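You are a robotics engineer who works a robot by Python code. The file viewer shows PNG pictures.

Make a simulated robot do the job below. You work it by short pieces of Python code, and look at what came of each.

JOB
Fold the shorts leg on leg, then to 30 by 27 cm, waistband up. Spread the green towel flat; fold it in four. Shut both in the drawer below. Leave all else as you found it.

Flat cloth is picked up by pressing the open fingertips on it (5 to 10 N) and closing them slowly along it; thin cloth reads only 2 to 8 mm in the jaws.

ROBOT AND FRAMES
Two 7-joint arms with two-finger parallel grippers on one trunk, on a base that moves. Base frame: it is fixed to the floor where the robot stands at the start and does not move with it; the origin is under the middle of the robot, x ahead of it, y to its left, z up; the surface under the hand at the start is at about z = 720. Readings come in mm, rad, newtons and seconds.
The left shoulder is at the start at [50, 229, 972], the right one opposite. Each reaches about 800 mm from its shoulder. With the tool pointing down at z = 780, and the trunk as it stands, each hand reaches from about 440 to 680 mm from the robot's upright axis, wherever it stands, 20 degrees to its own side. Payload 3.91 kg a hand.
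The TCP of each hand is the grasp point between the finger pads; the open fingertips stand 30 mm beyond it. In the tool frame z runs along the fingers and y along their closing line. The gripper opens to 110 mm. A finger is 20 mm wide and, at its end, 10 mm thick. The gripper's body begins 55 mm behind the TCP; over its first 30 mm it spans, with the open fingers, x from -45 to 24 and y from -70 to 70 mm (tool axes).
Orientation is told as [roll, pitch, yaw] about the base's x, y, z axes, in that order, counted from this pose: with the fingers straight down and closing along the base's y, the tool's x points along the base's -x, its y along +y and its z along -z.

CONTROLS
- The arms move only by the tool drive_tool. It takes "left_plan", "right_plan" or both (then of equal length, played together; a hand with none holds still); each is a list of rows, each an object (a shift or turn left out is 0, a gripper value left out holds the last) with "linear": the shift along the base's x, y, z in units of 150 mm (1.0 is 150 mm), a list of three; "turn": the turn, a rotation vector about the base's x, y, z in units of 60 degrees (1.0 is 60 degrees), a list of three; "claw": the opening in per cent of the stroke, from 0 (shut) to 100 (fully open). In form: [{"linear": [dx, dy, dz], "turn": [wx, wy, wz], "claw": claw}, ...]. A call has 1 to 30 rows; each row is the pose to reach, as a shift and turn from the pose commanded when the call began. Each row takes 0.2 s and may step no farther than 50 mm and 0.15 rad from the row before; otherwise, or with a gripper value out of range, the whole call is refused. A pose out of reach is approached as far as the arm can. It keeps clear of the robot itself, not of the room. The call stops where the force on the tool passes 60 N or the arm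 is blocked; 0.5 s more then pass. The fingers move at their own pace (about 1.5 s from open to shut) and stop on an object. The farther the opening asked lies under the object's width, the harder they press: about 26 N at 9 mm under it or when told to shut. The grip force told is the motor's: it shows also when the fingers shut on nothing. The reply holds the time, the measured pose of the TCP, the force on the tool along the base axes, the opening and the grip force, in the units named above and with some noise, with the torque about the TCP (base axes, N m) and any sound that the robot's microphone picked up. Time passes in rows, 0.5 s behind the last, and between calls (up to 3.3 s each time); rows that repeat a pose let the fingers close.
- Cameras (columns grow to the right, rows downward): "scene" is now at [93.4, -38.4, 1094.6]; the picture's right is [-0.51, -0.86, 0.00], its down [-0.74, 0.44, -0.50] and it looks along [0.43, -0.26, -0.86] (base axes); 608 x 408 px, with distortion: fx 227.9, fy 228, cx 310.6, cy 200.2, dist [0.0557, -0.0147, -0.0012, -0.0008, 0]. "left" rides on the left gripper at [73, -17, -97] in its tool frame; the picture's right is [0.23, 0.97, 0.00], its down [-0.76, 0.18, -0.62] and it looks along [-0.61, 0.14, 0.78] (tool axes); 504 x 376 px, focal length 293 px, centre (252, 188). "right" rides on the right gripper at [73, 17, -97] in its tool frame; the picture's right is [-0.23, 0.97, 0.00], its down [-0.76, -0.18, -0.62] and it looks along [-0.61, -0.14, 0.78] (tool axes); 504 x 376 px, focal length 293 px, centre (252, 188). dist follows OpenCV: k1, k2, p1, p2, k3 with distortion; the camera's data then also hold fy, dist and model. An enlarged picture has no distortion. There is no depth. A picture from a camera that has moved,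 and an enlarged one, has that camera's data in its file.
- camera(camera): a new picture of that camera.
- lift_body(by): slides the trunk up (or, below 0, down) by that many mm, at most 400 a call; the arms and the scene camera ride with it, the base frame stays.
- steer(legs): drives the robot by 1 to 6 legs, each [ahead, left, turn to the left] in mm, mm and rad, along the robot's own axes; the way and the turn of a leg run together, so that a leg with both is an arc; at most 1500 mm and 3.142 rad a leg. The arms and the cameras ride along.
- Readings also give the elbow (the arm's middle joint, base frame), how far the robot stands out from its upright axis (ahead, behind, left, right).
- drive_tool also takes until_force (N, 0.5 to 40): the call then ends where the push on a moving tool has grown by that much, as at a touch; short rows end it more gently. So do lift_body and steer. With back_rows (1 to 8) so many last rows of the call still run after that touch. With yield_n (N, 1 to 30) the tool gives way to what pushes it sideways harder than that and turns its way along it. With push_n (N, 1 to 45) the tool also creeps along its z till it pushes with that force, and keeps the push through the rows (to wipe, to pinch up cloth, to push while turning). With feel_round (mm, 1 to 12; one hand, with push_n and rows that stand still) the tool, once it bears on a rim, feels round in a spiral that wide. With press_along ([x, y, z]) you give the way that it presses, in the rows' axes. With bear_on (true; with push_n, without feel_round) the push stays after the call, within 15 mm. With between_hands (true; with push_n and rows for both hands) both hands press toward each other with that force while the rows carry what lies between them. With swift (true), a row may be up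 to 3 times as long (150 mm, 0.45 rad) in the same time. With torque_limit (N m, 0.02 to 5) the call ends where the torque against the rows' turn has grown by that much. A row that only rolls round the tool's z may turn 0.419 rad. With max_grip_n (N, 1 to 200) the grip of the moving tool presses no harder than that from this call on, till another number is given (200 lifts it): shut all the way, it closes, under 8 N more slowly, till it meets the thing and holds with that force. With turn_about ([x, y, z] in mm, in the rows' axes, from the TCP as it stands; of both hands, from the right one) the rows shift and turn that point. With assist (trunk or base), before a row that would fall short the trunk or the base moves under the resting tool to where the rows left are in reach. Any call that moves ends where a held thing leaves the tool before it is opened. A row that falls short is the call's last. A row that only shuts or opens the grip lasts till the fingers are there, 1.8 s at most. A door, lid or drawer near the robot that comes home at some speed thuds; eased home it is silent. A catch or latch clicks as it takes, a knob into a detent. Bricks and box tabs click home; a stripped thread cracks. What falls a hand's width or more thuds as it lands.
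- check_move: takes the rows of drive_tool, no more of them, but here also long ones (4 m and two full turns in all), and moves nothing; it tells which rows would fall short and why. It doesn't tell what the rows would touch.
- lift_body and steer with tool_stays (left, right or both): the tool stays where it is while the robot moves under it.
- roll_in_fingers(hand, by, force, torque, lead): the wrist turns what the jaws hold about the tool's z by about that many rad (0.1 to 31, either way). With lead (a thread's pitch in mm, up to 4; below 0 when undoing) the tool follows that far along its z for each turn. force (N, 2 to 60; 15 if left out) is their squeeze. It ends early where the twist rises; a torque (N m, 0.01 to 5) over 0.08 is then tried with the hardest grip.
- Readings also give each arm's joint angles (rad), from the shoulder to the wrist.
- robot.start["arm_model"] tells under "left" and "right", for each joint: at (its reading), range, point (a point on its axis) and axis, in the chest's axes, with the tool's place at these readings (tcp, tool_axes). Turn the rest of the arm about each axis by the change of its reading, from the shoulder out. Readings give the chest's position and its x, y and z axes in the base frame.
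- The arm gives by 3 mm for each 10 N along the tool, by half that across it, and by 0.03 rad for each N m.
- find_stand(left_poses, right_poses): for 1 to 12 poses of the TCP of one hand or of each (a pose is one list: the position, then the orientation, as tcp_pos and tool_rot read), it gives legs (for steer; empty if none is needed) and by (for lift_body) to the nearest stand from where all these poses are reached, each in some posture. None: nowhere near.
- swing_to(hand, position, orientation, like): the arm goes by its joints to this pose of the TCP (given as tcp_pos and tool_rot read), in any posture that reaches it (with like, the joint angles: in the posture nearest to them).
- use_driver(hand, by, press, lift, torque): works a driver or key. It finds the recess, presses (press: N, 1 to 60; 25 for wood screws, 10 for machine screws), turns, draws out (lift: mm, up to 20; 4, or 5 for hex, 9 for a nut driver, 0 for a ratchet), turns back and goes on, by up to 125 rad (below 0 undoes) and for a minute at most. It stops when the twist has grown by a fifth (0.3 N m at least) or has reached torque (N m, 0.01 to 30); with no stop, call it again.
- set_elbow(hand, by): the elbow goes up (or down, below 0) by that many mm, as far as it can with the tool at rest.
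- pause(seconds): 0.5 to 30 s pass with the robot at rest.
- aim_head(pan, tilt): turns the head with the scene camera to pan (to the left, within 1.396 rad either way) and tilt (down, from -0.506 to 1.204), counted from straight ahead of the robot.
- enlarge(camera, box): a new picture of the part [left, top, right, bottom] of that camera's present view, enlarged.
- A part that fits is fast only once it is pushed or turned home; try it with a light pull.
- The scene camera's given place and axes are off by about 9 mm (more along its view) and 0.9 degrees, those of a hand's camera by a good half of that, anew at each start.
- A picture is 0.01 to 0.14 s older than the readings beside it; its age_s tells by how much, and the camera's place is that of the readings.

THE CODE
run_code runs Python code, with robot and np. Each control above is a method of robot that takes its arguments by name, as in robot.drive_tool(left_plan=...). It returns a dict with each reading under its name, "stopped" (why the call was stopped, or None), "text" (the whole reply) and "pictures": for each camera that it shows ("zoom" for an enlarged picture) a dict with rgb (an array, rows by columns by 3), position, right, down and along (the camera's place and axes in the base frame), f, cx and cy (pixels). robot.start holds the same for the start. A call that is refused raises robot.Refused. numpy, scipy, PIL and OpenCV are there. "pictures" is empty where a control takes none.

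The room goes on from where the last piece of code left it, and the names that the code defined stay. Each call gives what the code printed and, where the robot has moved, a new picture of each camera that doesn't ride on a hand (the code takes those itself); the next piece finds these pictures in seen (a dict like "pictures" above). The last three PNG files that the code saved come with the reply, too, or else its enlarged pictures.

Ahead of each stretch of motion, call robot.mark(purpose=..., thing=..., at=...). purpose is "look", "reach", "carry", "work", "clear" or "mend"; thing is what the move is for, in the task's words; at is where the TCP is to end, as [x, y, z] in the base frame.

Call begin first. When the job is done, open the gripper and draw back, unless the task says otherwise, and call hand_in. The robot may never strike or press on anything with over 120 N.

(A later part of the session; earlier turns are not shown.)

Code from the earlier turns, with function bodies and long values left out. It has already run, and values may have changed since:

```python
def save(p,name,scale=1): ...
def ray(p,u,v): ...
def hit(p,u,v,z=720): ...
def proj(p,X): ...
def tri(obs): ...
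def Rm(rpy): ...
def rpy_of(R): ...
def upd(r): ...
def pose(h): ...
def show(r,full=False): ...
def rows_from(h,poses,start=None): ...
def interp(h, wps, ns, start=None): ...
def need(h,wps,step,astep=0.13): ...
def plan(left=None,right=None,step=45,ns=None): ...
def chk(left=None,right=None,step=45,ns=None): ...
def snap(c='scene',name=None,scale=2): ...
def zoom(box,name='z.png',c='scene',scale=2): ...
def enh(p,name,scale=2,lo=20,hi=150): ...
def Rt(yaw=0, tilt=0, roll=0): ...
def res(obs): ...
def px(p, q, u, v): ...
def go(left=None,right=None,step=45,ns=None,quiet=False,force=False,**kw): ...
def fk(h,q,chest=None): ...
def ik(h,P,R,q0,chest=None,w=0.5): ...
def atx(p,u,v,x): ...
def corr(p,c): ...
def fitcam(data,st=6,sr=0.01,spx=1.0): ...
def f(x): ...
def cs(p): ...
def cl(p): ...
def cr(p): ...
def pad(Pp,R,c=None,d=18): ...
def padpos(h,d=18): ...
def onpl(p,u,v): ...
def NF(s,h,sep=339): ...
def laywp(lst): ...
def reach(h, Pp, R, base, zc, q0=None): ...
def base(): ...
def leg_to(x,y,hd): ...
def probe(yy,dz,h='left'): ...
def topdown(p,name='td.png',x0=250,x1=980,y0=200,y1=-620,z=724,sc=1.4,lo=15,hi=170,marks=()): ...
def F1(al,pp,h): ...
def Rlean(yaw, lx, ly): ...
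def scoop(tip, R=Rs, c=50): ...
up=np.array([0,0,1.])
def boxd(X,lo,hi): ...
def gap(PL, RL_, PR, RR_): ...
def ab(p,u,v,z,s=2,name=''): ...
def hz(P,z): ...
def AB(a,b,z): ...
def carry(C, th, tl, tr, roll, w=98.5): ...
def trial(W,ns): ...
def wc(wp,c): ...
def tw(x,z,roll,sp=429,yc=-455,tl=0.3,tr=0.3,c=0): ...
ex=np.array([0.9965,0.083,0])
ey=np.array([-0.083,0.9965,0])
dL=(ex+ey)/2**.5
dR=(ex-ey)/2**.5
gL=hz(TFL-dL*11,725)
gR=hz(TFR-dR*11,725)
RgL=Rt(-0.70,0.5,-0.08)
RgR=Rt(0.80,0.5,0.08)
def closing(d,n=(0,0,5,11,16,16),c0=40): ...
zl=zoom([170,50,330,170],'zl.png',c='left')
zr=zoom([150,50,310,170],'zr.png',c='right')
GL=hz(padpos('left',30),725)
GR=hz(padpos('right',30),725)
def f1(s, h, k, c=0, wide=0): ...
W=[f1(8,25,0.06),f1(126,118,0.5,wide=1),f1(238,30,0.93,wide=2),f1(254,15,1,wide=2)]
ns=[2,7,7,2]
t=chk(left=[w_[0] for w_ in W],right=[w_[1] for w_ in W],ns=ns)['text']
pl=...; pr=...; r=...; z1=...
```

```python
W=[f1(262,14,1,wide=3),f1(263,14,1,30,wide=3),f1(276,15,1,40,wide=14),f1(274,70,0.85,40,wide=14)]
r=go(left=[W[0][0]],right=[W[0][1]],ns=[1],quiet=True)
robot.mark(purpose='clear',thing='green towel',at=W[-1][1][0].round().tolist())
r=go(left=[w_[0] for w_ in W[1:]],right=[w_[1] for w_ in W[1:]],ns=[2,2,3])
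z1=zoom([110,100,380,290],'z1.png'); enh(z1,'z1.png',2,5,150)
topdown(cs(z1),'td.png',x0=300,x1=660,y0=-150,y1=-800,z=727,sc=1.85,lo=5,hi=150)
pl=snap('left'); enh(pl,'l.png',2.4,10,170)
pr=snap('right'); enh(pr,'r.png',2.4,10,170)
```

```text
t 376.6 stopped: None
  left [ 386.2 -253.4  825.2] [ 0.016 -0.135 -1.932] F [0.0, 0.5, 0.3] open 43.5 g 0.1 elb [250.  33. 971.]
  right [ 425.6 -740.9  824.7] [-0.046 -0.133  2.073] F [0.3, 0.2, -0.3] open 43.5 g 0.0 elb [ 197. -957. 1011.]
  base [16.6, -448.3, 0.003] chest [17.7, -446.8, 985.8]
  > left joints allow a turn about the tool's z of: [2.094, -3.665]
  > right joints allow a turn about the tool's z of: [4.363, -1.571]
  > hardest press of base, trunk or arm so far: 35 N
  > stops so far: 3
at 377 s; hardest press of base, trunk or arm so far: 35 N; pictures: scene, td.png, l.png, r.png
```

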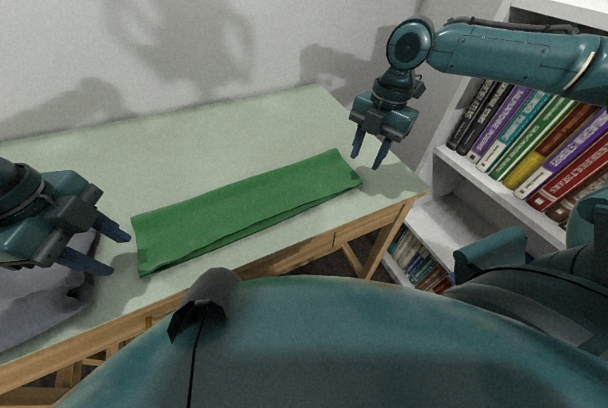

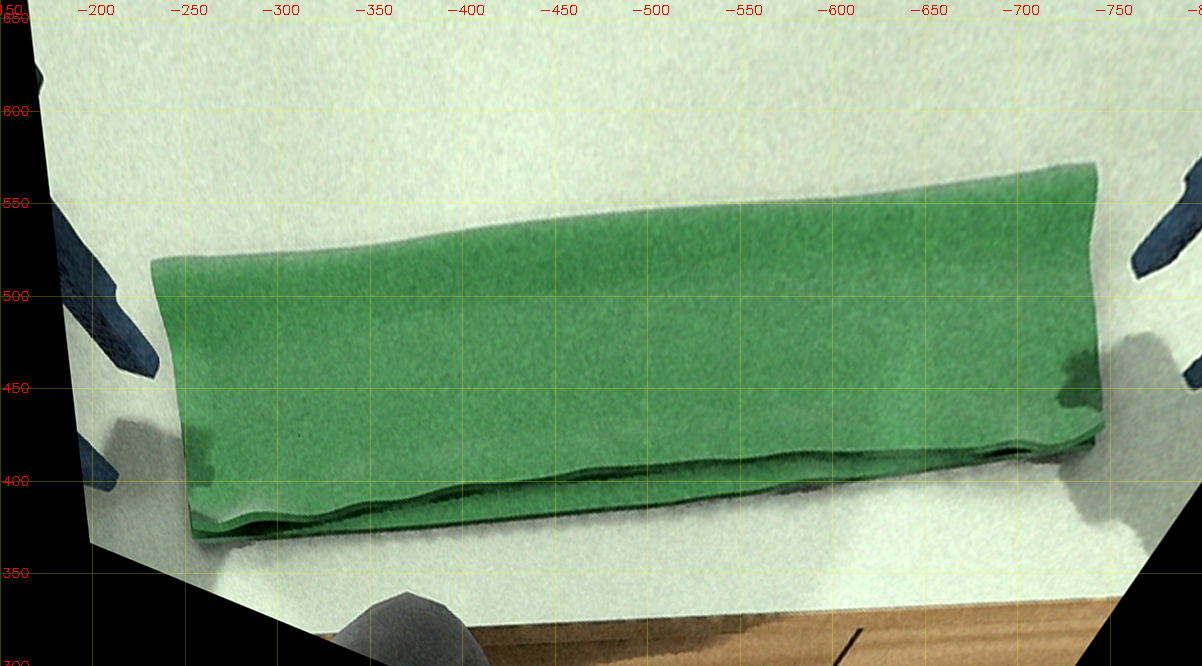

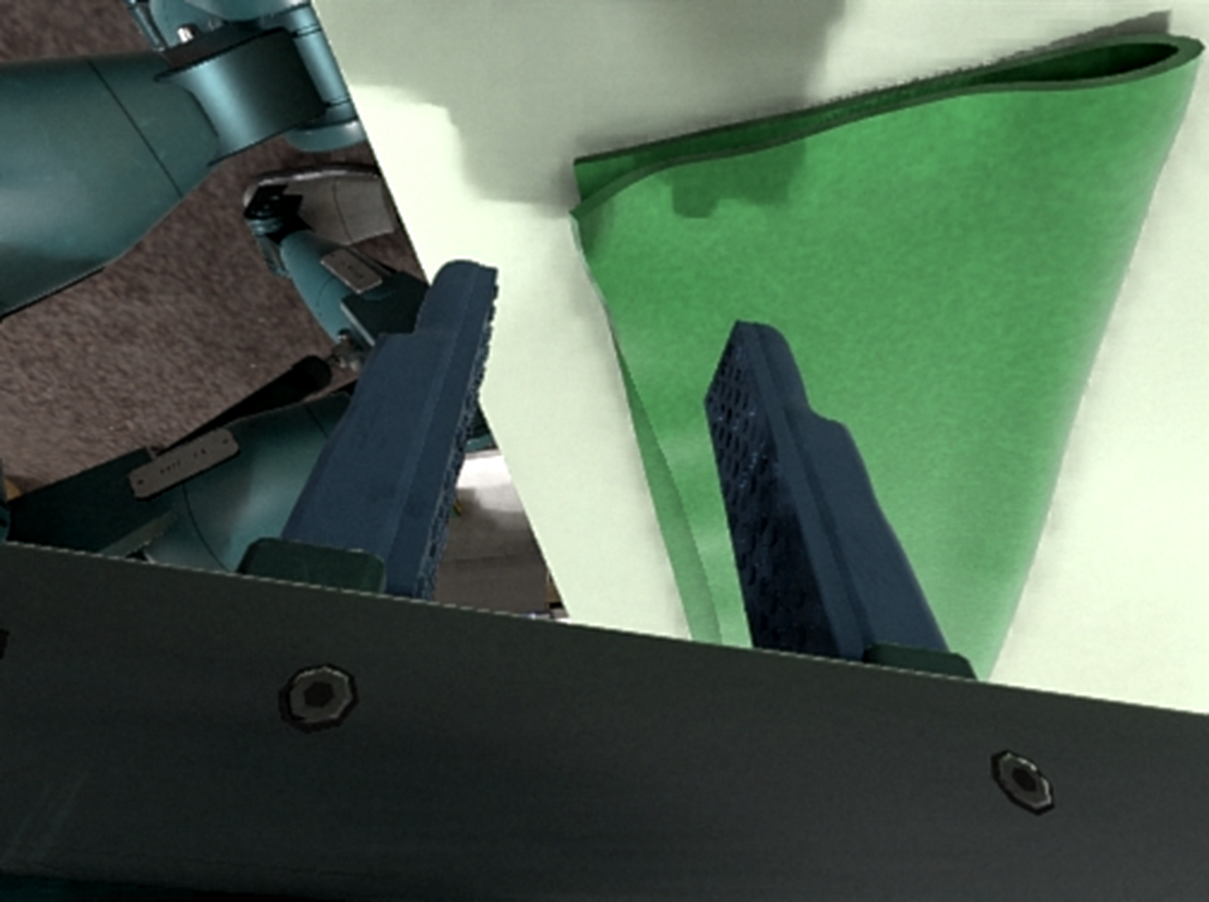

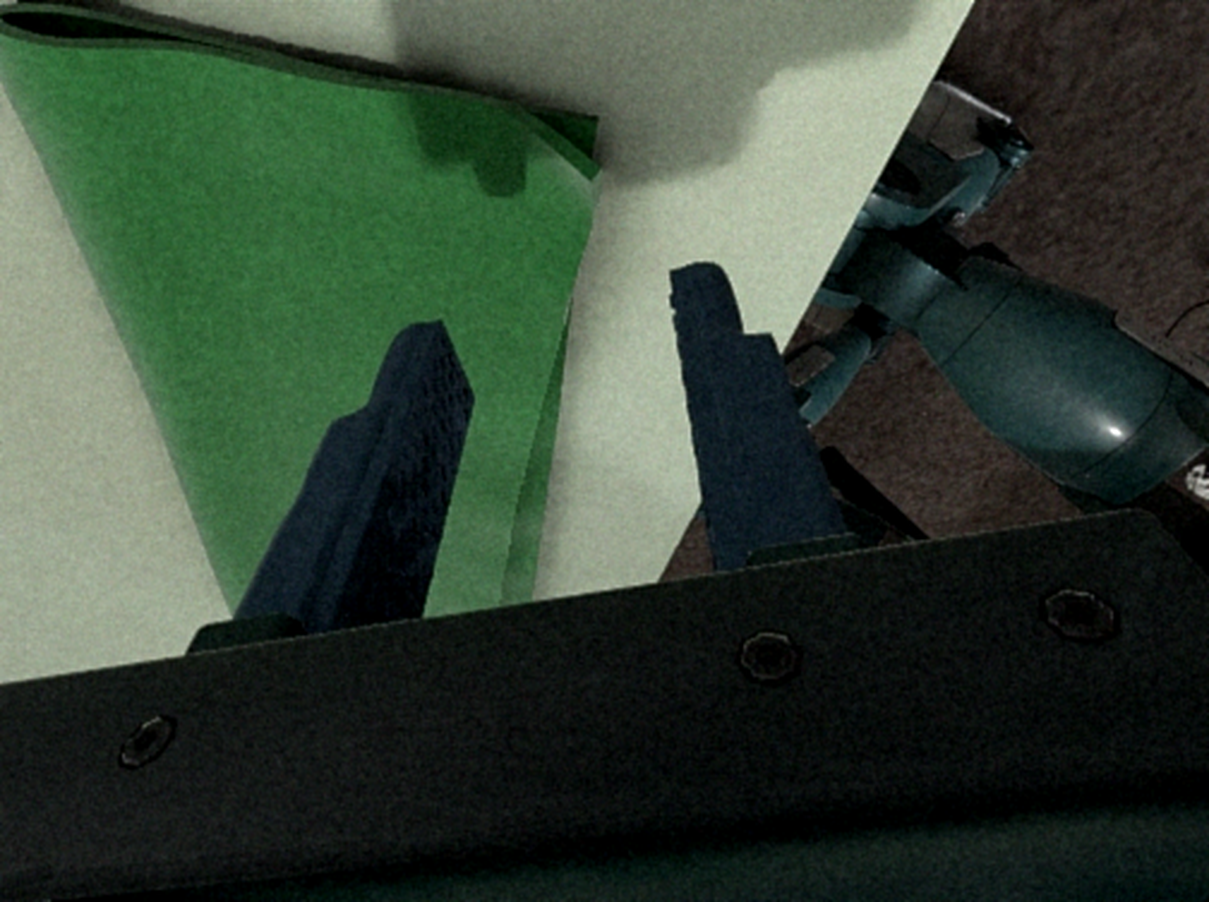

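```python
C2=cr(pr);A2=cl(pl)
for u,v,z in ((598,118,724),(400,78,726),(200,45,728),(5,15,730)): print('R end',hit(C2,u/2.4,v/2.4,z).round(1))
for u,v,z in ((575,163,724),(850,100,724),(1198,45,730)): print('L end',hit(A2,u/2.4,v/2.4,z).round(1))
sx=np.array([0.995,0.1,0]); sy=np.array([-0.1,0.995,0])
E=np.array([488,-738,0.]); gE=hz(E+sy*14,727); RE=Rt(0.1,0.3,0.13)
robot.mark(purpose='reach',thing='green towel (right end)',at=pad(gE,RE,48,30)[0].round().tolist())
r=upd(robot.steer(legs=[leg_to(15,-335,0.0)])); show(r)
if not r['stopped']:
    r=go(left=[pad([420,-110,860],Rt(-1.2,0.2,0.1),40,30),pad([440,-90,880],Rt(-1.0,0.2,0.1),40,30)],right=[pad(gE+up*55,RE,48,30),pad(gE+up*18,RE,48,30)],ns=[14,2])
pr=snap('right'); enh(pr,'r.png',2.4,10,170)
```

```text
R end [ 424.3 -750.6  724. ]
R end [ 472.6 -747.4  726. ]
R end [ 517.3 -742.9  728. ]
R end [ 557.6 -738.4  730. ]
L end [ 376.1 -252.7  724. ]
L end [ 444.2 -245.6  724. ]
L end [ 516.1 -240.8  730. ]
t 378.3 stopped: None
  left [ 385.6 -140.2  825.2] [ 0.015 -0.133 -1.939] F [-0.2, 0.5, 0.4] open 43.5 g 0.2 elb [251. 147. 971.]
  right [ 422.2 -628.2  824.1] [-0.043 -0.132  2.07 ] F [0.3, 0.5, -0.1] open 43.5 g 0.0 elb [ 193. -843. 1011.]
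  base [17.2, -333.6, -0.004] chest [16.1, -331.9, 985.7]
  > hardest press of base, trunk or arm so far: 35 N
  > stops so far: 3
t 382.0 stopped: None
  left [434.6 -85.8 909.3] [ 0.096 -0.203 -1.   ] F [-0.2, 0.6, 0.3] open 43.5 g 0.0 elb [227. 163. 998.]
  right [ 477.6 -728.2  773.1] [ 0.131 -0.3    0.103] F [0.1, 0.9, 0.0] open 52.5 g 0.1 elb [ 145. -861.  989.]
  base [17.2, -333.3, -0.004] chest [16.1, -331.5, 986.4]
  > left joints allow a turn about the tool's z of: [2.967, -2.967]
  > right joints allow a turn about the tool's z of: [2.618, -3.142]
  > hardest press of base, trunk or arm so far: 35 N
  > stops so far: 3
at 382 s; hardest press of base, trunk or arm so far: 35 N; pictures: scene, r.png
```

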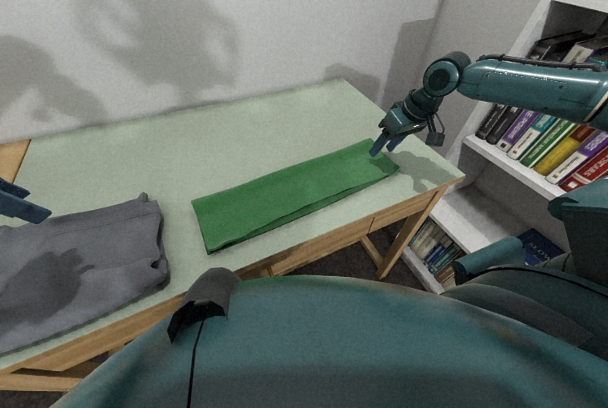

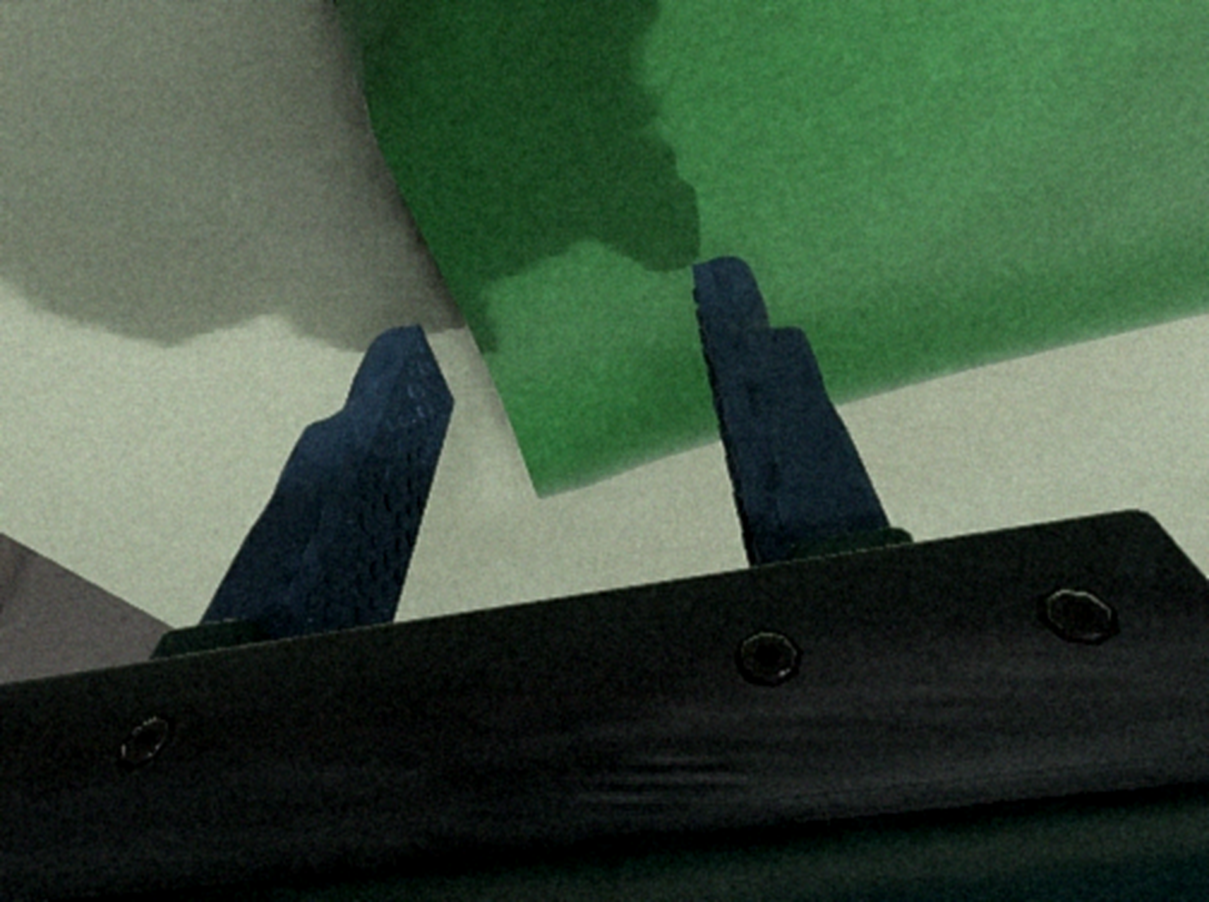

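```python
C3=cr(pr)
e1=hit(C3,380/2.4,150/2.4,727); e2=hit(C3,465/2.4,325/2.4,727); print(e1.round(1),e2.round(1),hit(C3,538/2.4,497/2.4,735).round(1))
ye=np.interp(488,[e1[0],e2[0]],[e1[1],e2[1]]); print(ye)
E=np.array([488,ye,0.]); gE=hz(E+sy*13,726)
r=go(right=[pad(gE,RE,48,30)],ns=[2],quiet=True)
if not r['stopped']:
    r=upd(robot.drive_tool(right_plan=closing(-sy,n=(0,0,6,13,19,21),c0=48),push_n=7)); show(r)
print(padpos('right',30))
zr=zoom([130,30,330,190],'zr.png',c='right'); enh(zr,'zr.png',2.4,5,120)
z1=zoom([180,100,450,280],'z1.png'); enh(z1,'z1.png',2,5,150)
```

```text
[ 451.6 -748.2  727. ] [ 494.2 -744.   727. ] [ 556.6 -738.6  735. ]
-744.5839596866616
t 384.3 stopped: None
  left [434.1 -85.6 908.9] [ 0.098 -0.202 -1.004] F [-0.1, 0.5, 0.2] open 43.5 g 0.0 elb [227. 163. 998.]
  right [ 479.2 -714.9  751.8] [ 0.134 -0.305  0.094] F [-0.1, -0.1, 5.4] open 12.3 g 26.1 elb [ 152. -859.  985.]
  base [17.2, -333.3, -0.002] chest [15.9, -331.4, 986.4]
  > right joints allow a turn about the tool's z of: [2.618, -3.316]
  > hardest press of base, trunk or arm so far: 35 N
  > stops so far: 3
[ 487.71242466 -710.071714    723.44111637]
at 384 s; hardest press of base, trunk or arm so far: 35 N; pictures: scene, zr.png, z1.png
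```

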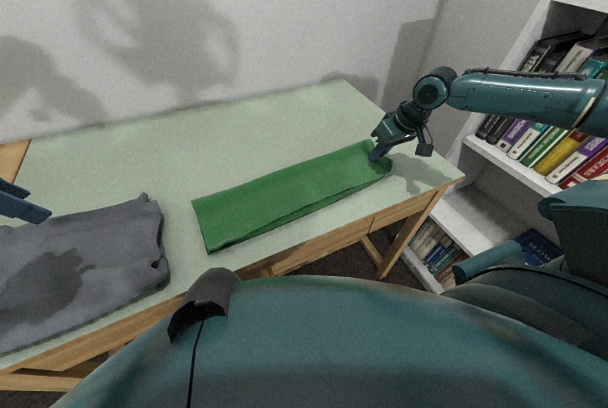

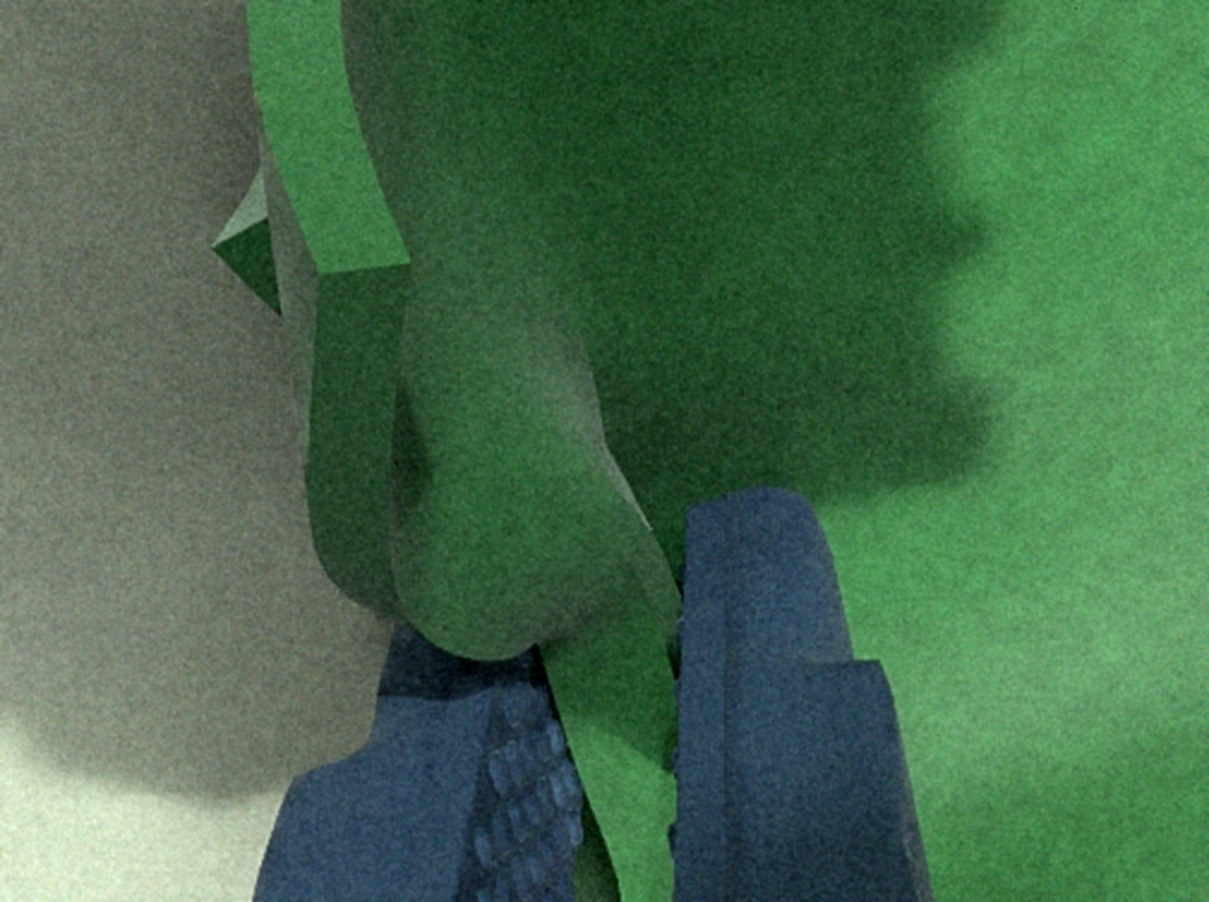

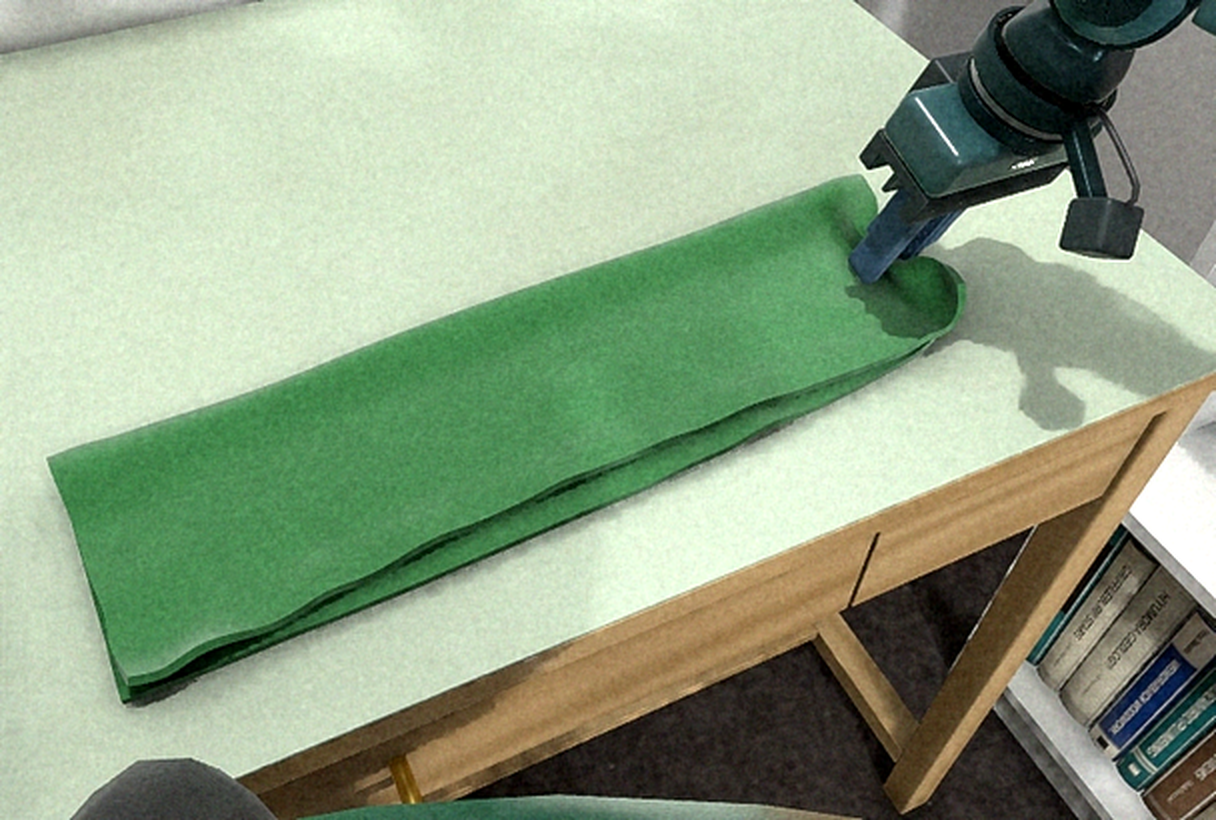

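```python
G=hz(padpos('right',30),724); Gend=np.array([449.5,-281,724.]); dd=Gend-G; Ltot=np.linalg.norm(dd); dd/=Ltot; print(Ltot,dd)
def f2(s,h,roll,c=0,tilt=0.3): return pad(G+dd*s+up*h,Rt(0.09,tilt,roll),c,30)
W=[f2(9,25,0.12),f2(Ltot/2,192,0.0),f2(Ltot-25,42,-0.1),f2(Ltot-6,24,-0.1)]
ns=[2,9,9,2]
t=chk(right=W,ns=ns)['text']
if 'every row' in t:
    robot.mark(purpose='work',thing='green towel (second fold)',at=W[-1][0].round().tolist())
    r=go(right=W[:2],ns=ns[:2])
    z1=zoom([160,0,450,270],'z1.png'); enh(z1,'z1.png',2,5,150)
    pr=snap('right'); enh(pr,'r.png',2.4,10,170)
```

```text
430.76992136610045 [-0.08870727  0.99605774  0.        ]
every row is in reach
t 387.1 stopped: None
  left [434.4 -86.1 909. ] [ 0.098 -0.201 -1.004] F [-0.1, 0.5, 0.4] open 43.5 g 0.0 elb [227. 163. 998.]
  right [ 458.8 -495.8  942.2] [-0.002 -0.295  0.092] F [0.3, 0.7, -0.4] open 12.0 g 26.2 elb [ 279. -769. 1072.]
  base [17.2, -333.3, -0.004] chest [16.2, -331.6, 985.4]
  > right joints allow a turn about the tool's z of: [1.92, -4.014]
  > hardest press of base, trunk or arm so far: 35 N
  > stops so far: 3
at 388 s; hardest press of base, trunk or arm so far: 35 N; pictures: scene, z1.png, r.png
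```

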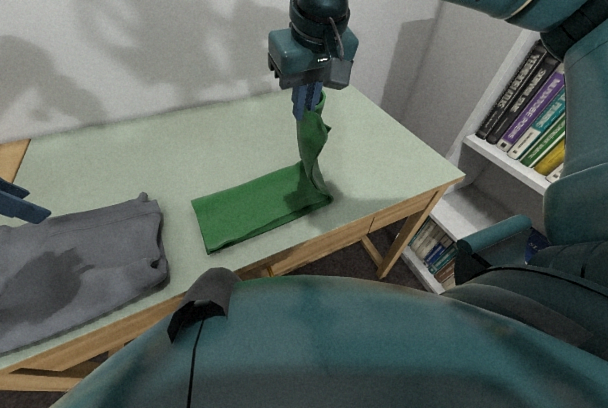

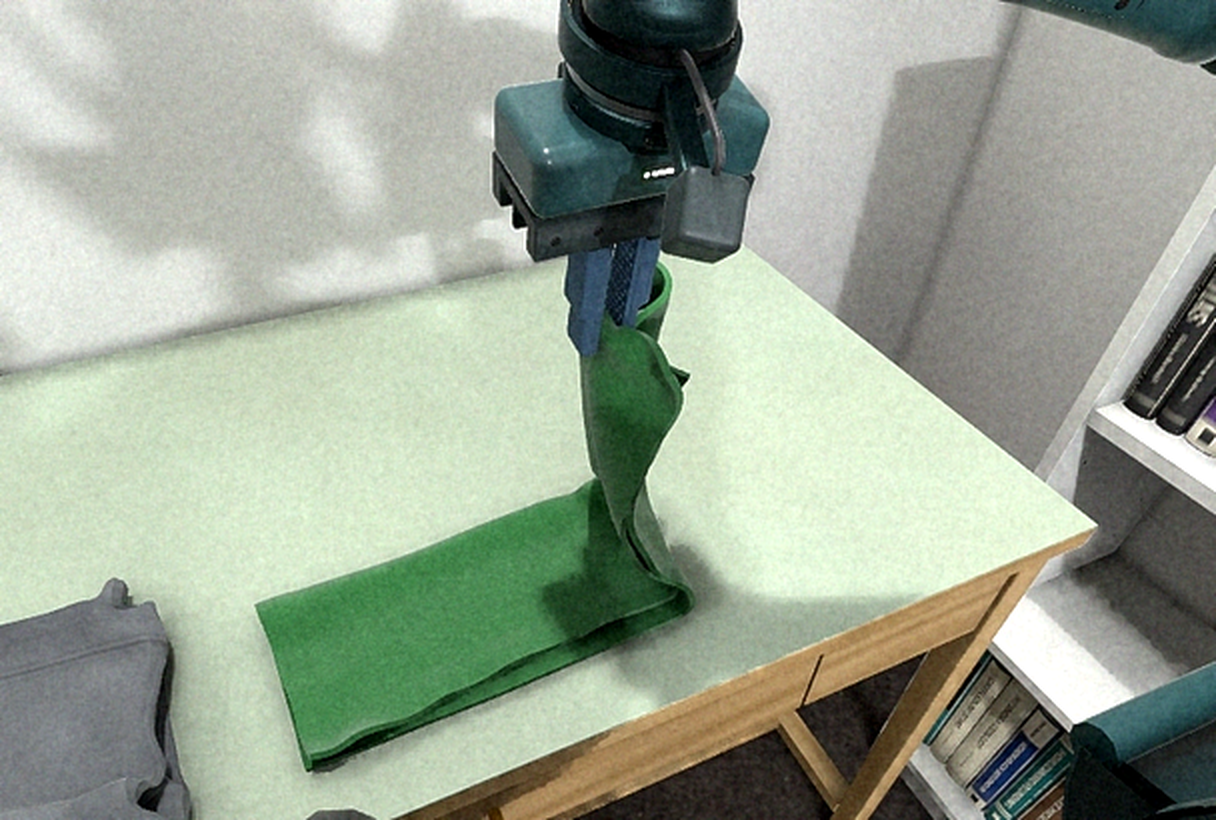

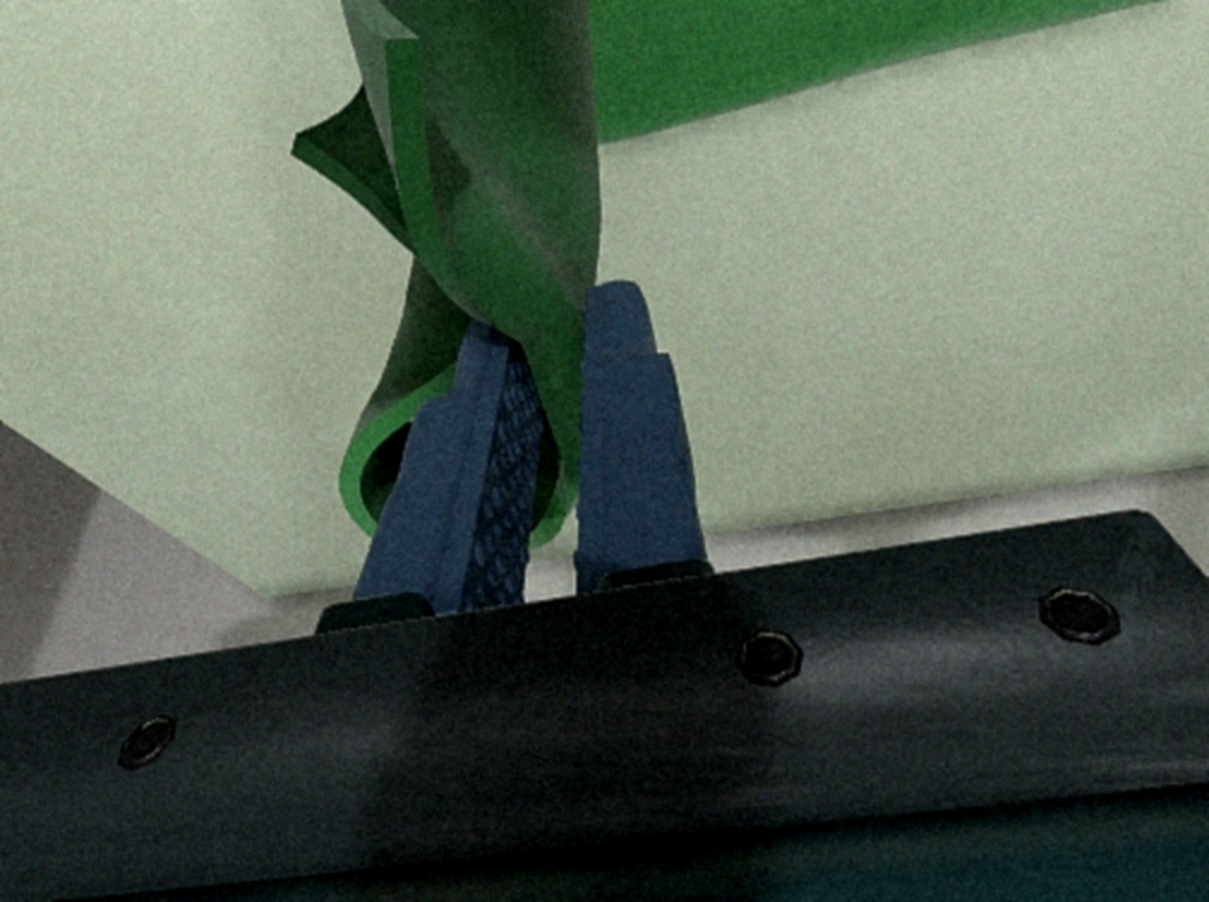

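```python
for rl in (-0.7,-0.55,-0.4,-0.25):
    W=[f2(Ltot-28,48,rl),f2(Ltot-4,26,rl)]
    t=chk(right=W,ns=[9,2])['text']
    if 'every row' in t: break
print(rl)
r=go(right=W,ns=[9,2])
z1=zoom([160,130,370,290],'z1.png'); enh(z1,'z1.png',2,5,150)
pr=snap('right'); enh(pr,'r.png',2.4,10,170)
pl=snap('left'); enh(pl,'l.png',2.4,10,170)
```

```text
every row is in reach
-0.7
t 390.7 stopped: None
  left [434.4 -86.  909. ] [ 0.098 -0.201 -1.004] F [0.1, 0.5, 0.2] open 43.5 g 0.0 elb [ 225.  164. 1003.]
  right [ 441.3 -268.7  772.7] [-0.705 -0.304  0.091] F [0.8, -0.3, 1.2] open 12.0 g 25.9 elb [ 343. -426. 1021.]
  base [17.2, -333.3, -0.004] chest [16.2, -331.5, 985.7]
  > right joints allow a turn about the tool's z of: [1.396, -4.538]
  > hardest press of base, trunk or arm so far: 35 N
  > stops so far: 3
at 391 s; hardest press of base, trunk or arm so far: 35 N; pictures: scene, z1.png, r.png, l.png
```

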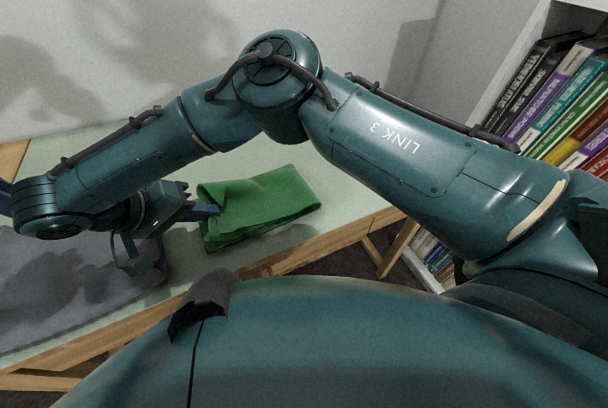

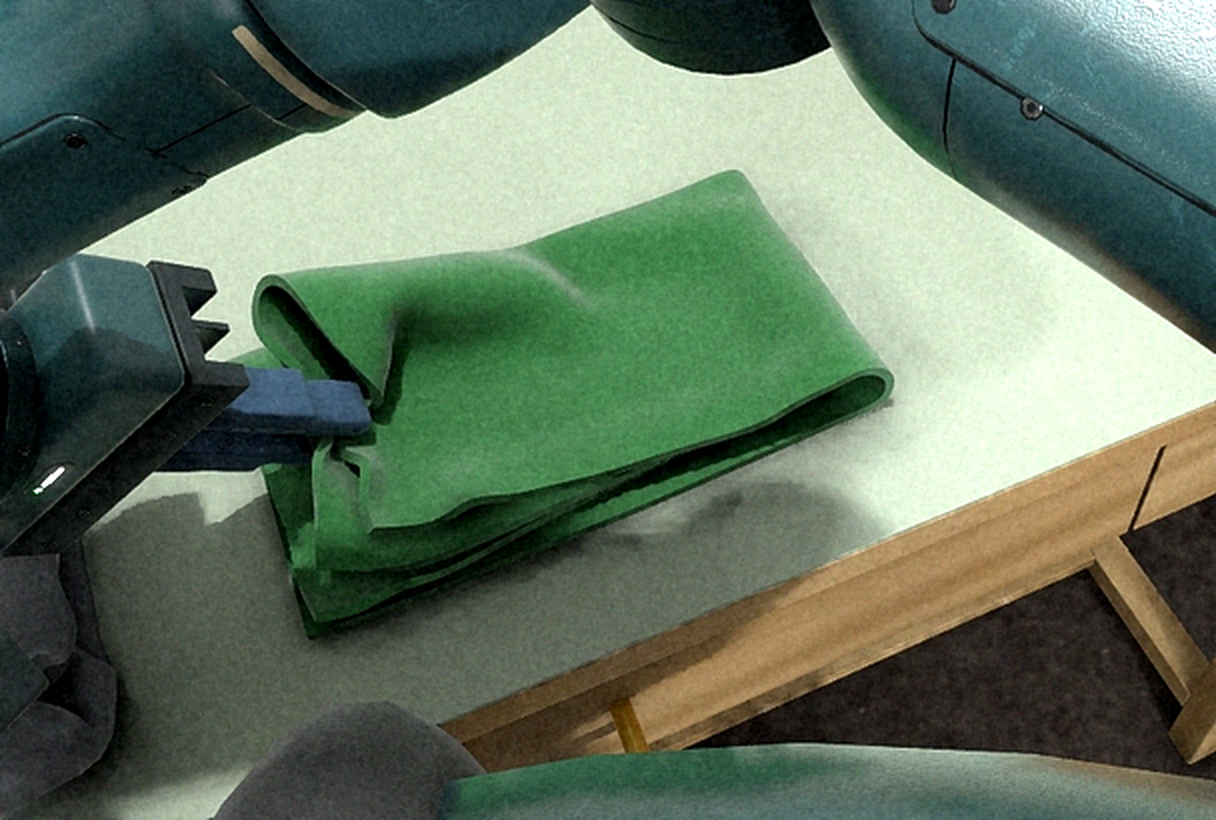

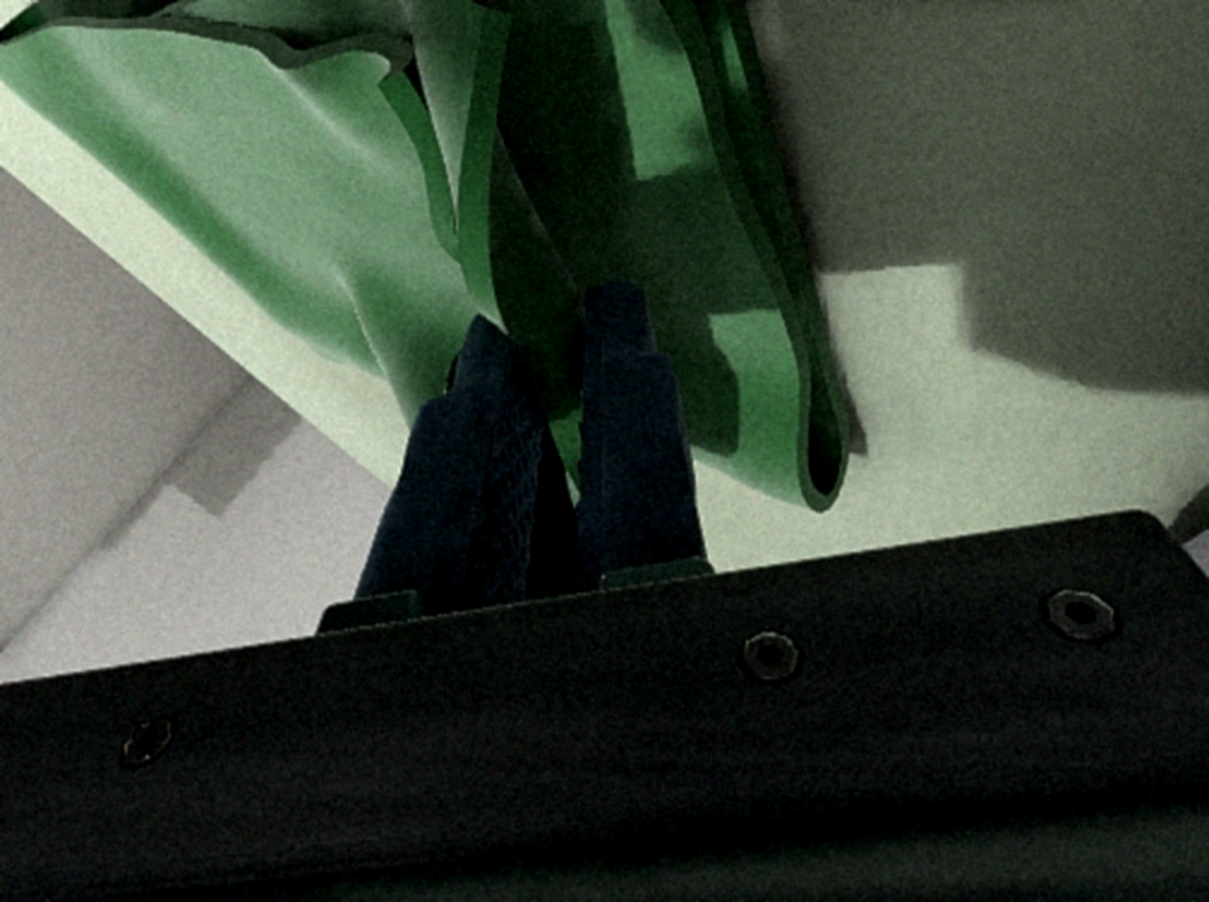

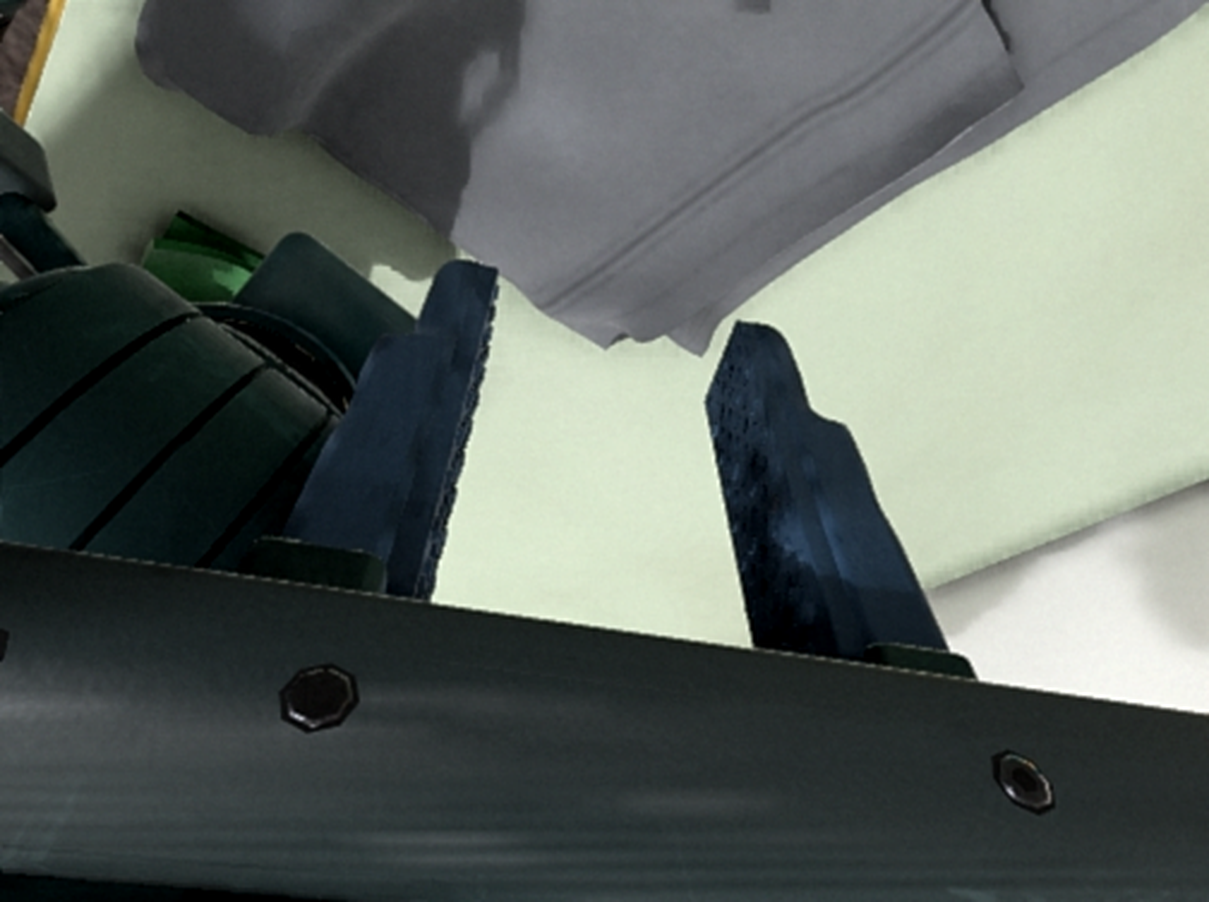

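```python
Lq=Rt(-0.6,0.2,0.1)
W=[f2(Ltot+3,25,-0.7),f2(Ltot+4,28,-0.7,26),f2(Ltot+45,30,-0.55,30),f2(Ltot+40,110,-0.1,40)]
WL=[pad([440,-60,890],Rt(-0.9,0.2,0.1),40,30),pad([440,-10,900],Rt(-0.8,0.2,0.1),40,30),pad([440,30,900],Lq,40,30),pad([440,40,900],Lq,40,30)]
robot.mark(purpose='clear',thing='green towel (folded in four)',at=W[-1][0].round().tolist())
r=go(left=WL,right=W,ns=[1,2,3,4])
z1=zoom([160,130,370,290],'z1.png'); enh(z1,'z1.png',2,5,150)
topdown(cs(z1),'td.png',x0=300,x1=620,y0=-180,y1=-580,z=732,sc=2.8,lo=5,hi=150)
pr=snap('right'); enh(pr,'r.png',2.4,10,170)
```

```text
t 393.3 stopped: None
  left [433.2  40.8 929.2] [ 0.104 -0.201 -0.599] F [0.0, 0.5, 0.3] open 43.5 g 0.0 elb [ 156.  194. 1000.]
  right [ 436.8 -238.7  863.3] [-0.098 -0.298  0.093] F [0.5, 0.5, -0.1] open 43.8 g 0.0 elb [ 372. -525. 1020.]
  base [17.2, -333.3, -0.002] chest [16.1, -331.5, 985.0]
  > left joints allow a turn about the tool's z of: [2.967, -2.967]
  > right joints allow a turn about the tool's z of: [1.571, -4.363]
  > hardest press of base, trunk or arm so far: 35 N
  > stops so far: 3
at 393 s; hardest press of base, trunk or arm so far: 35 N; pictures: scene, z1.png, td.png, r.png
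```

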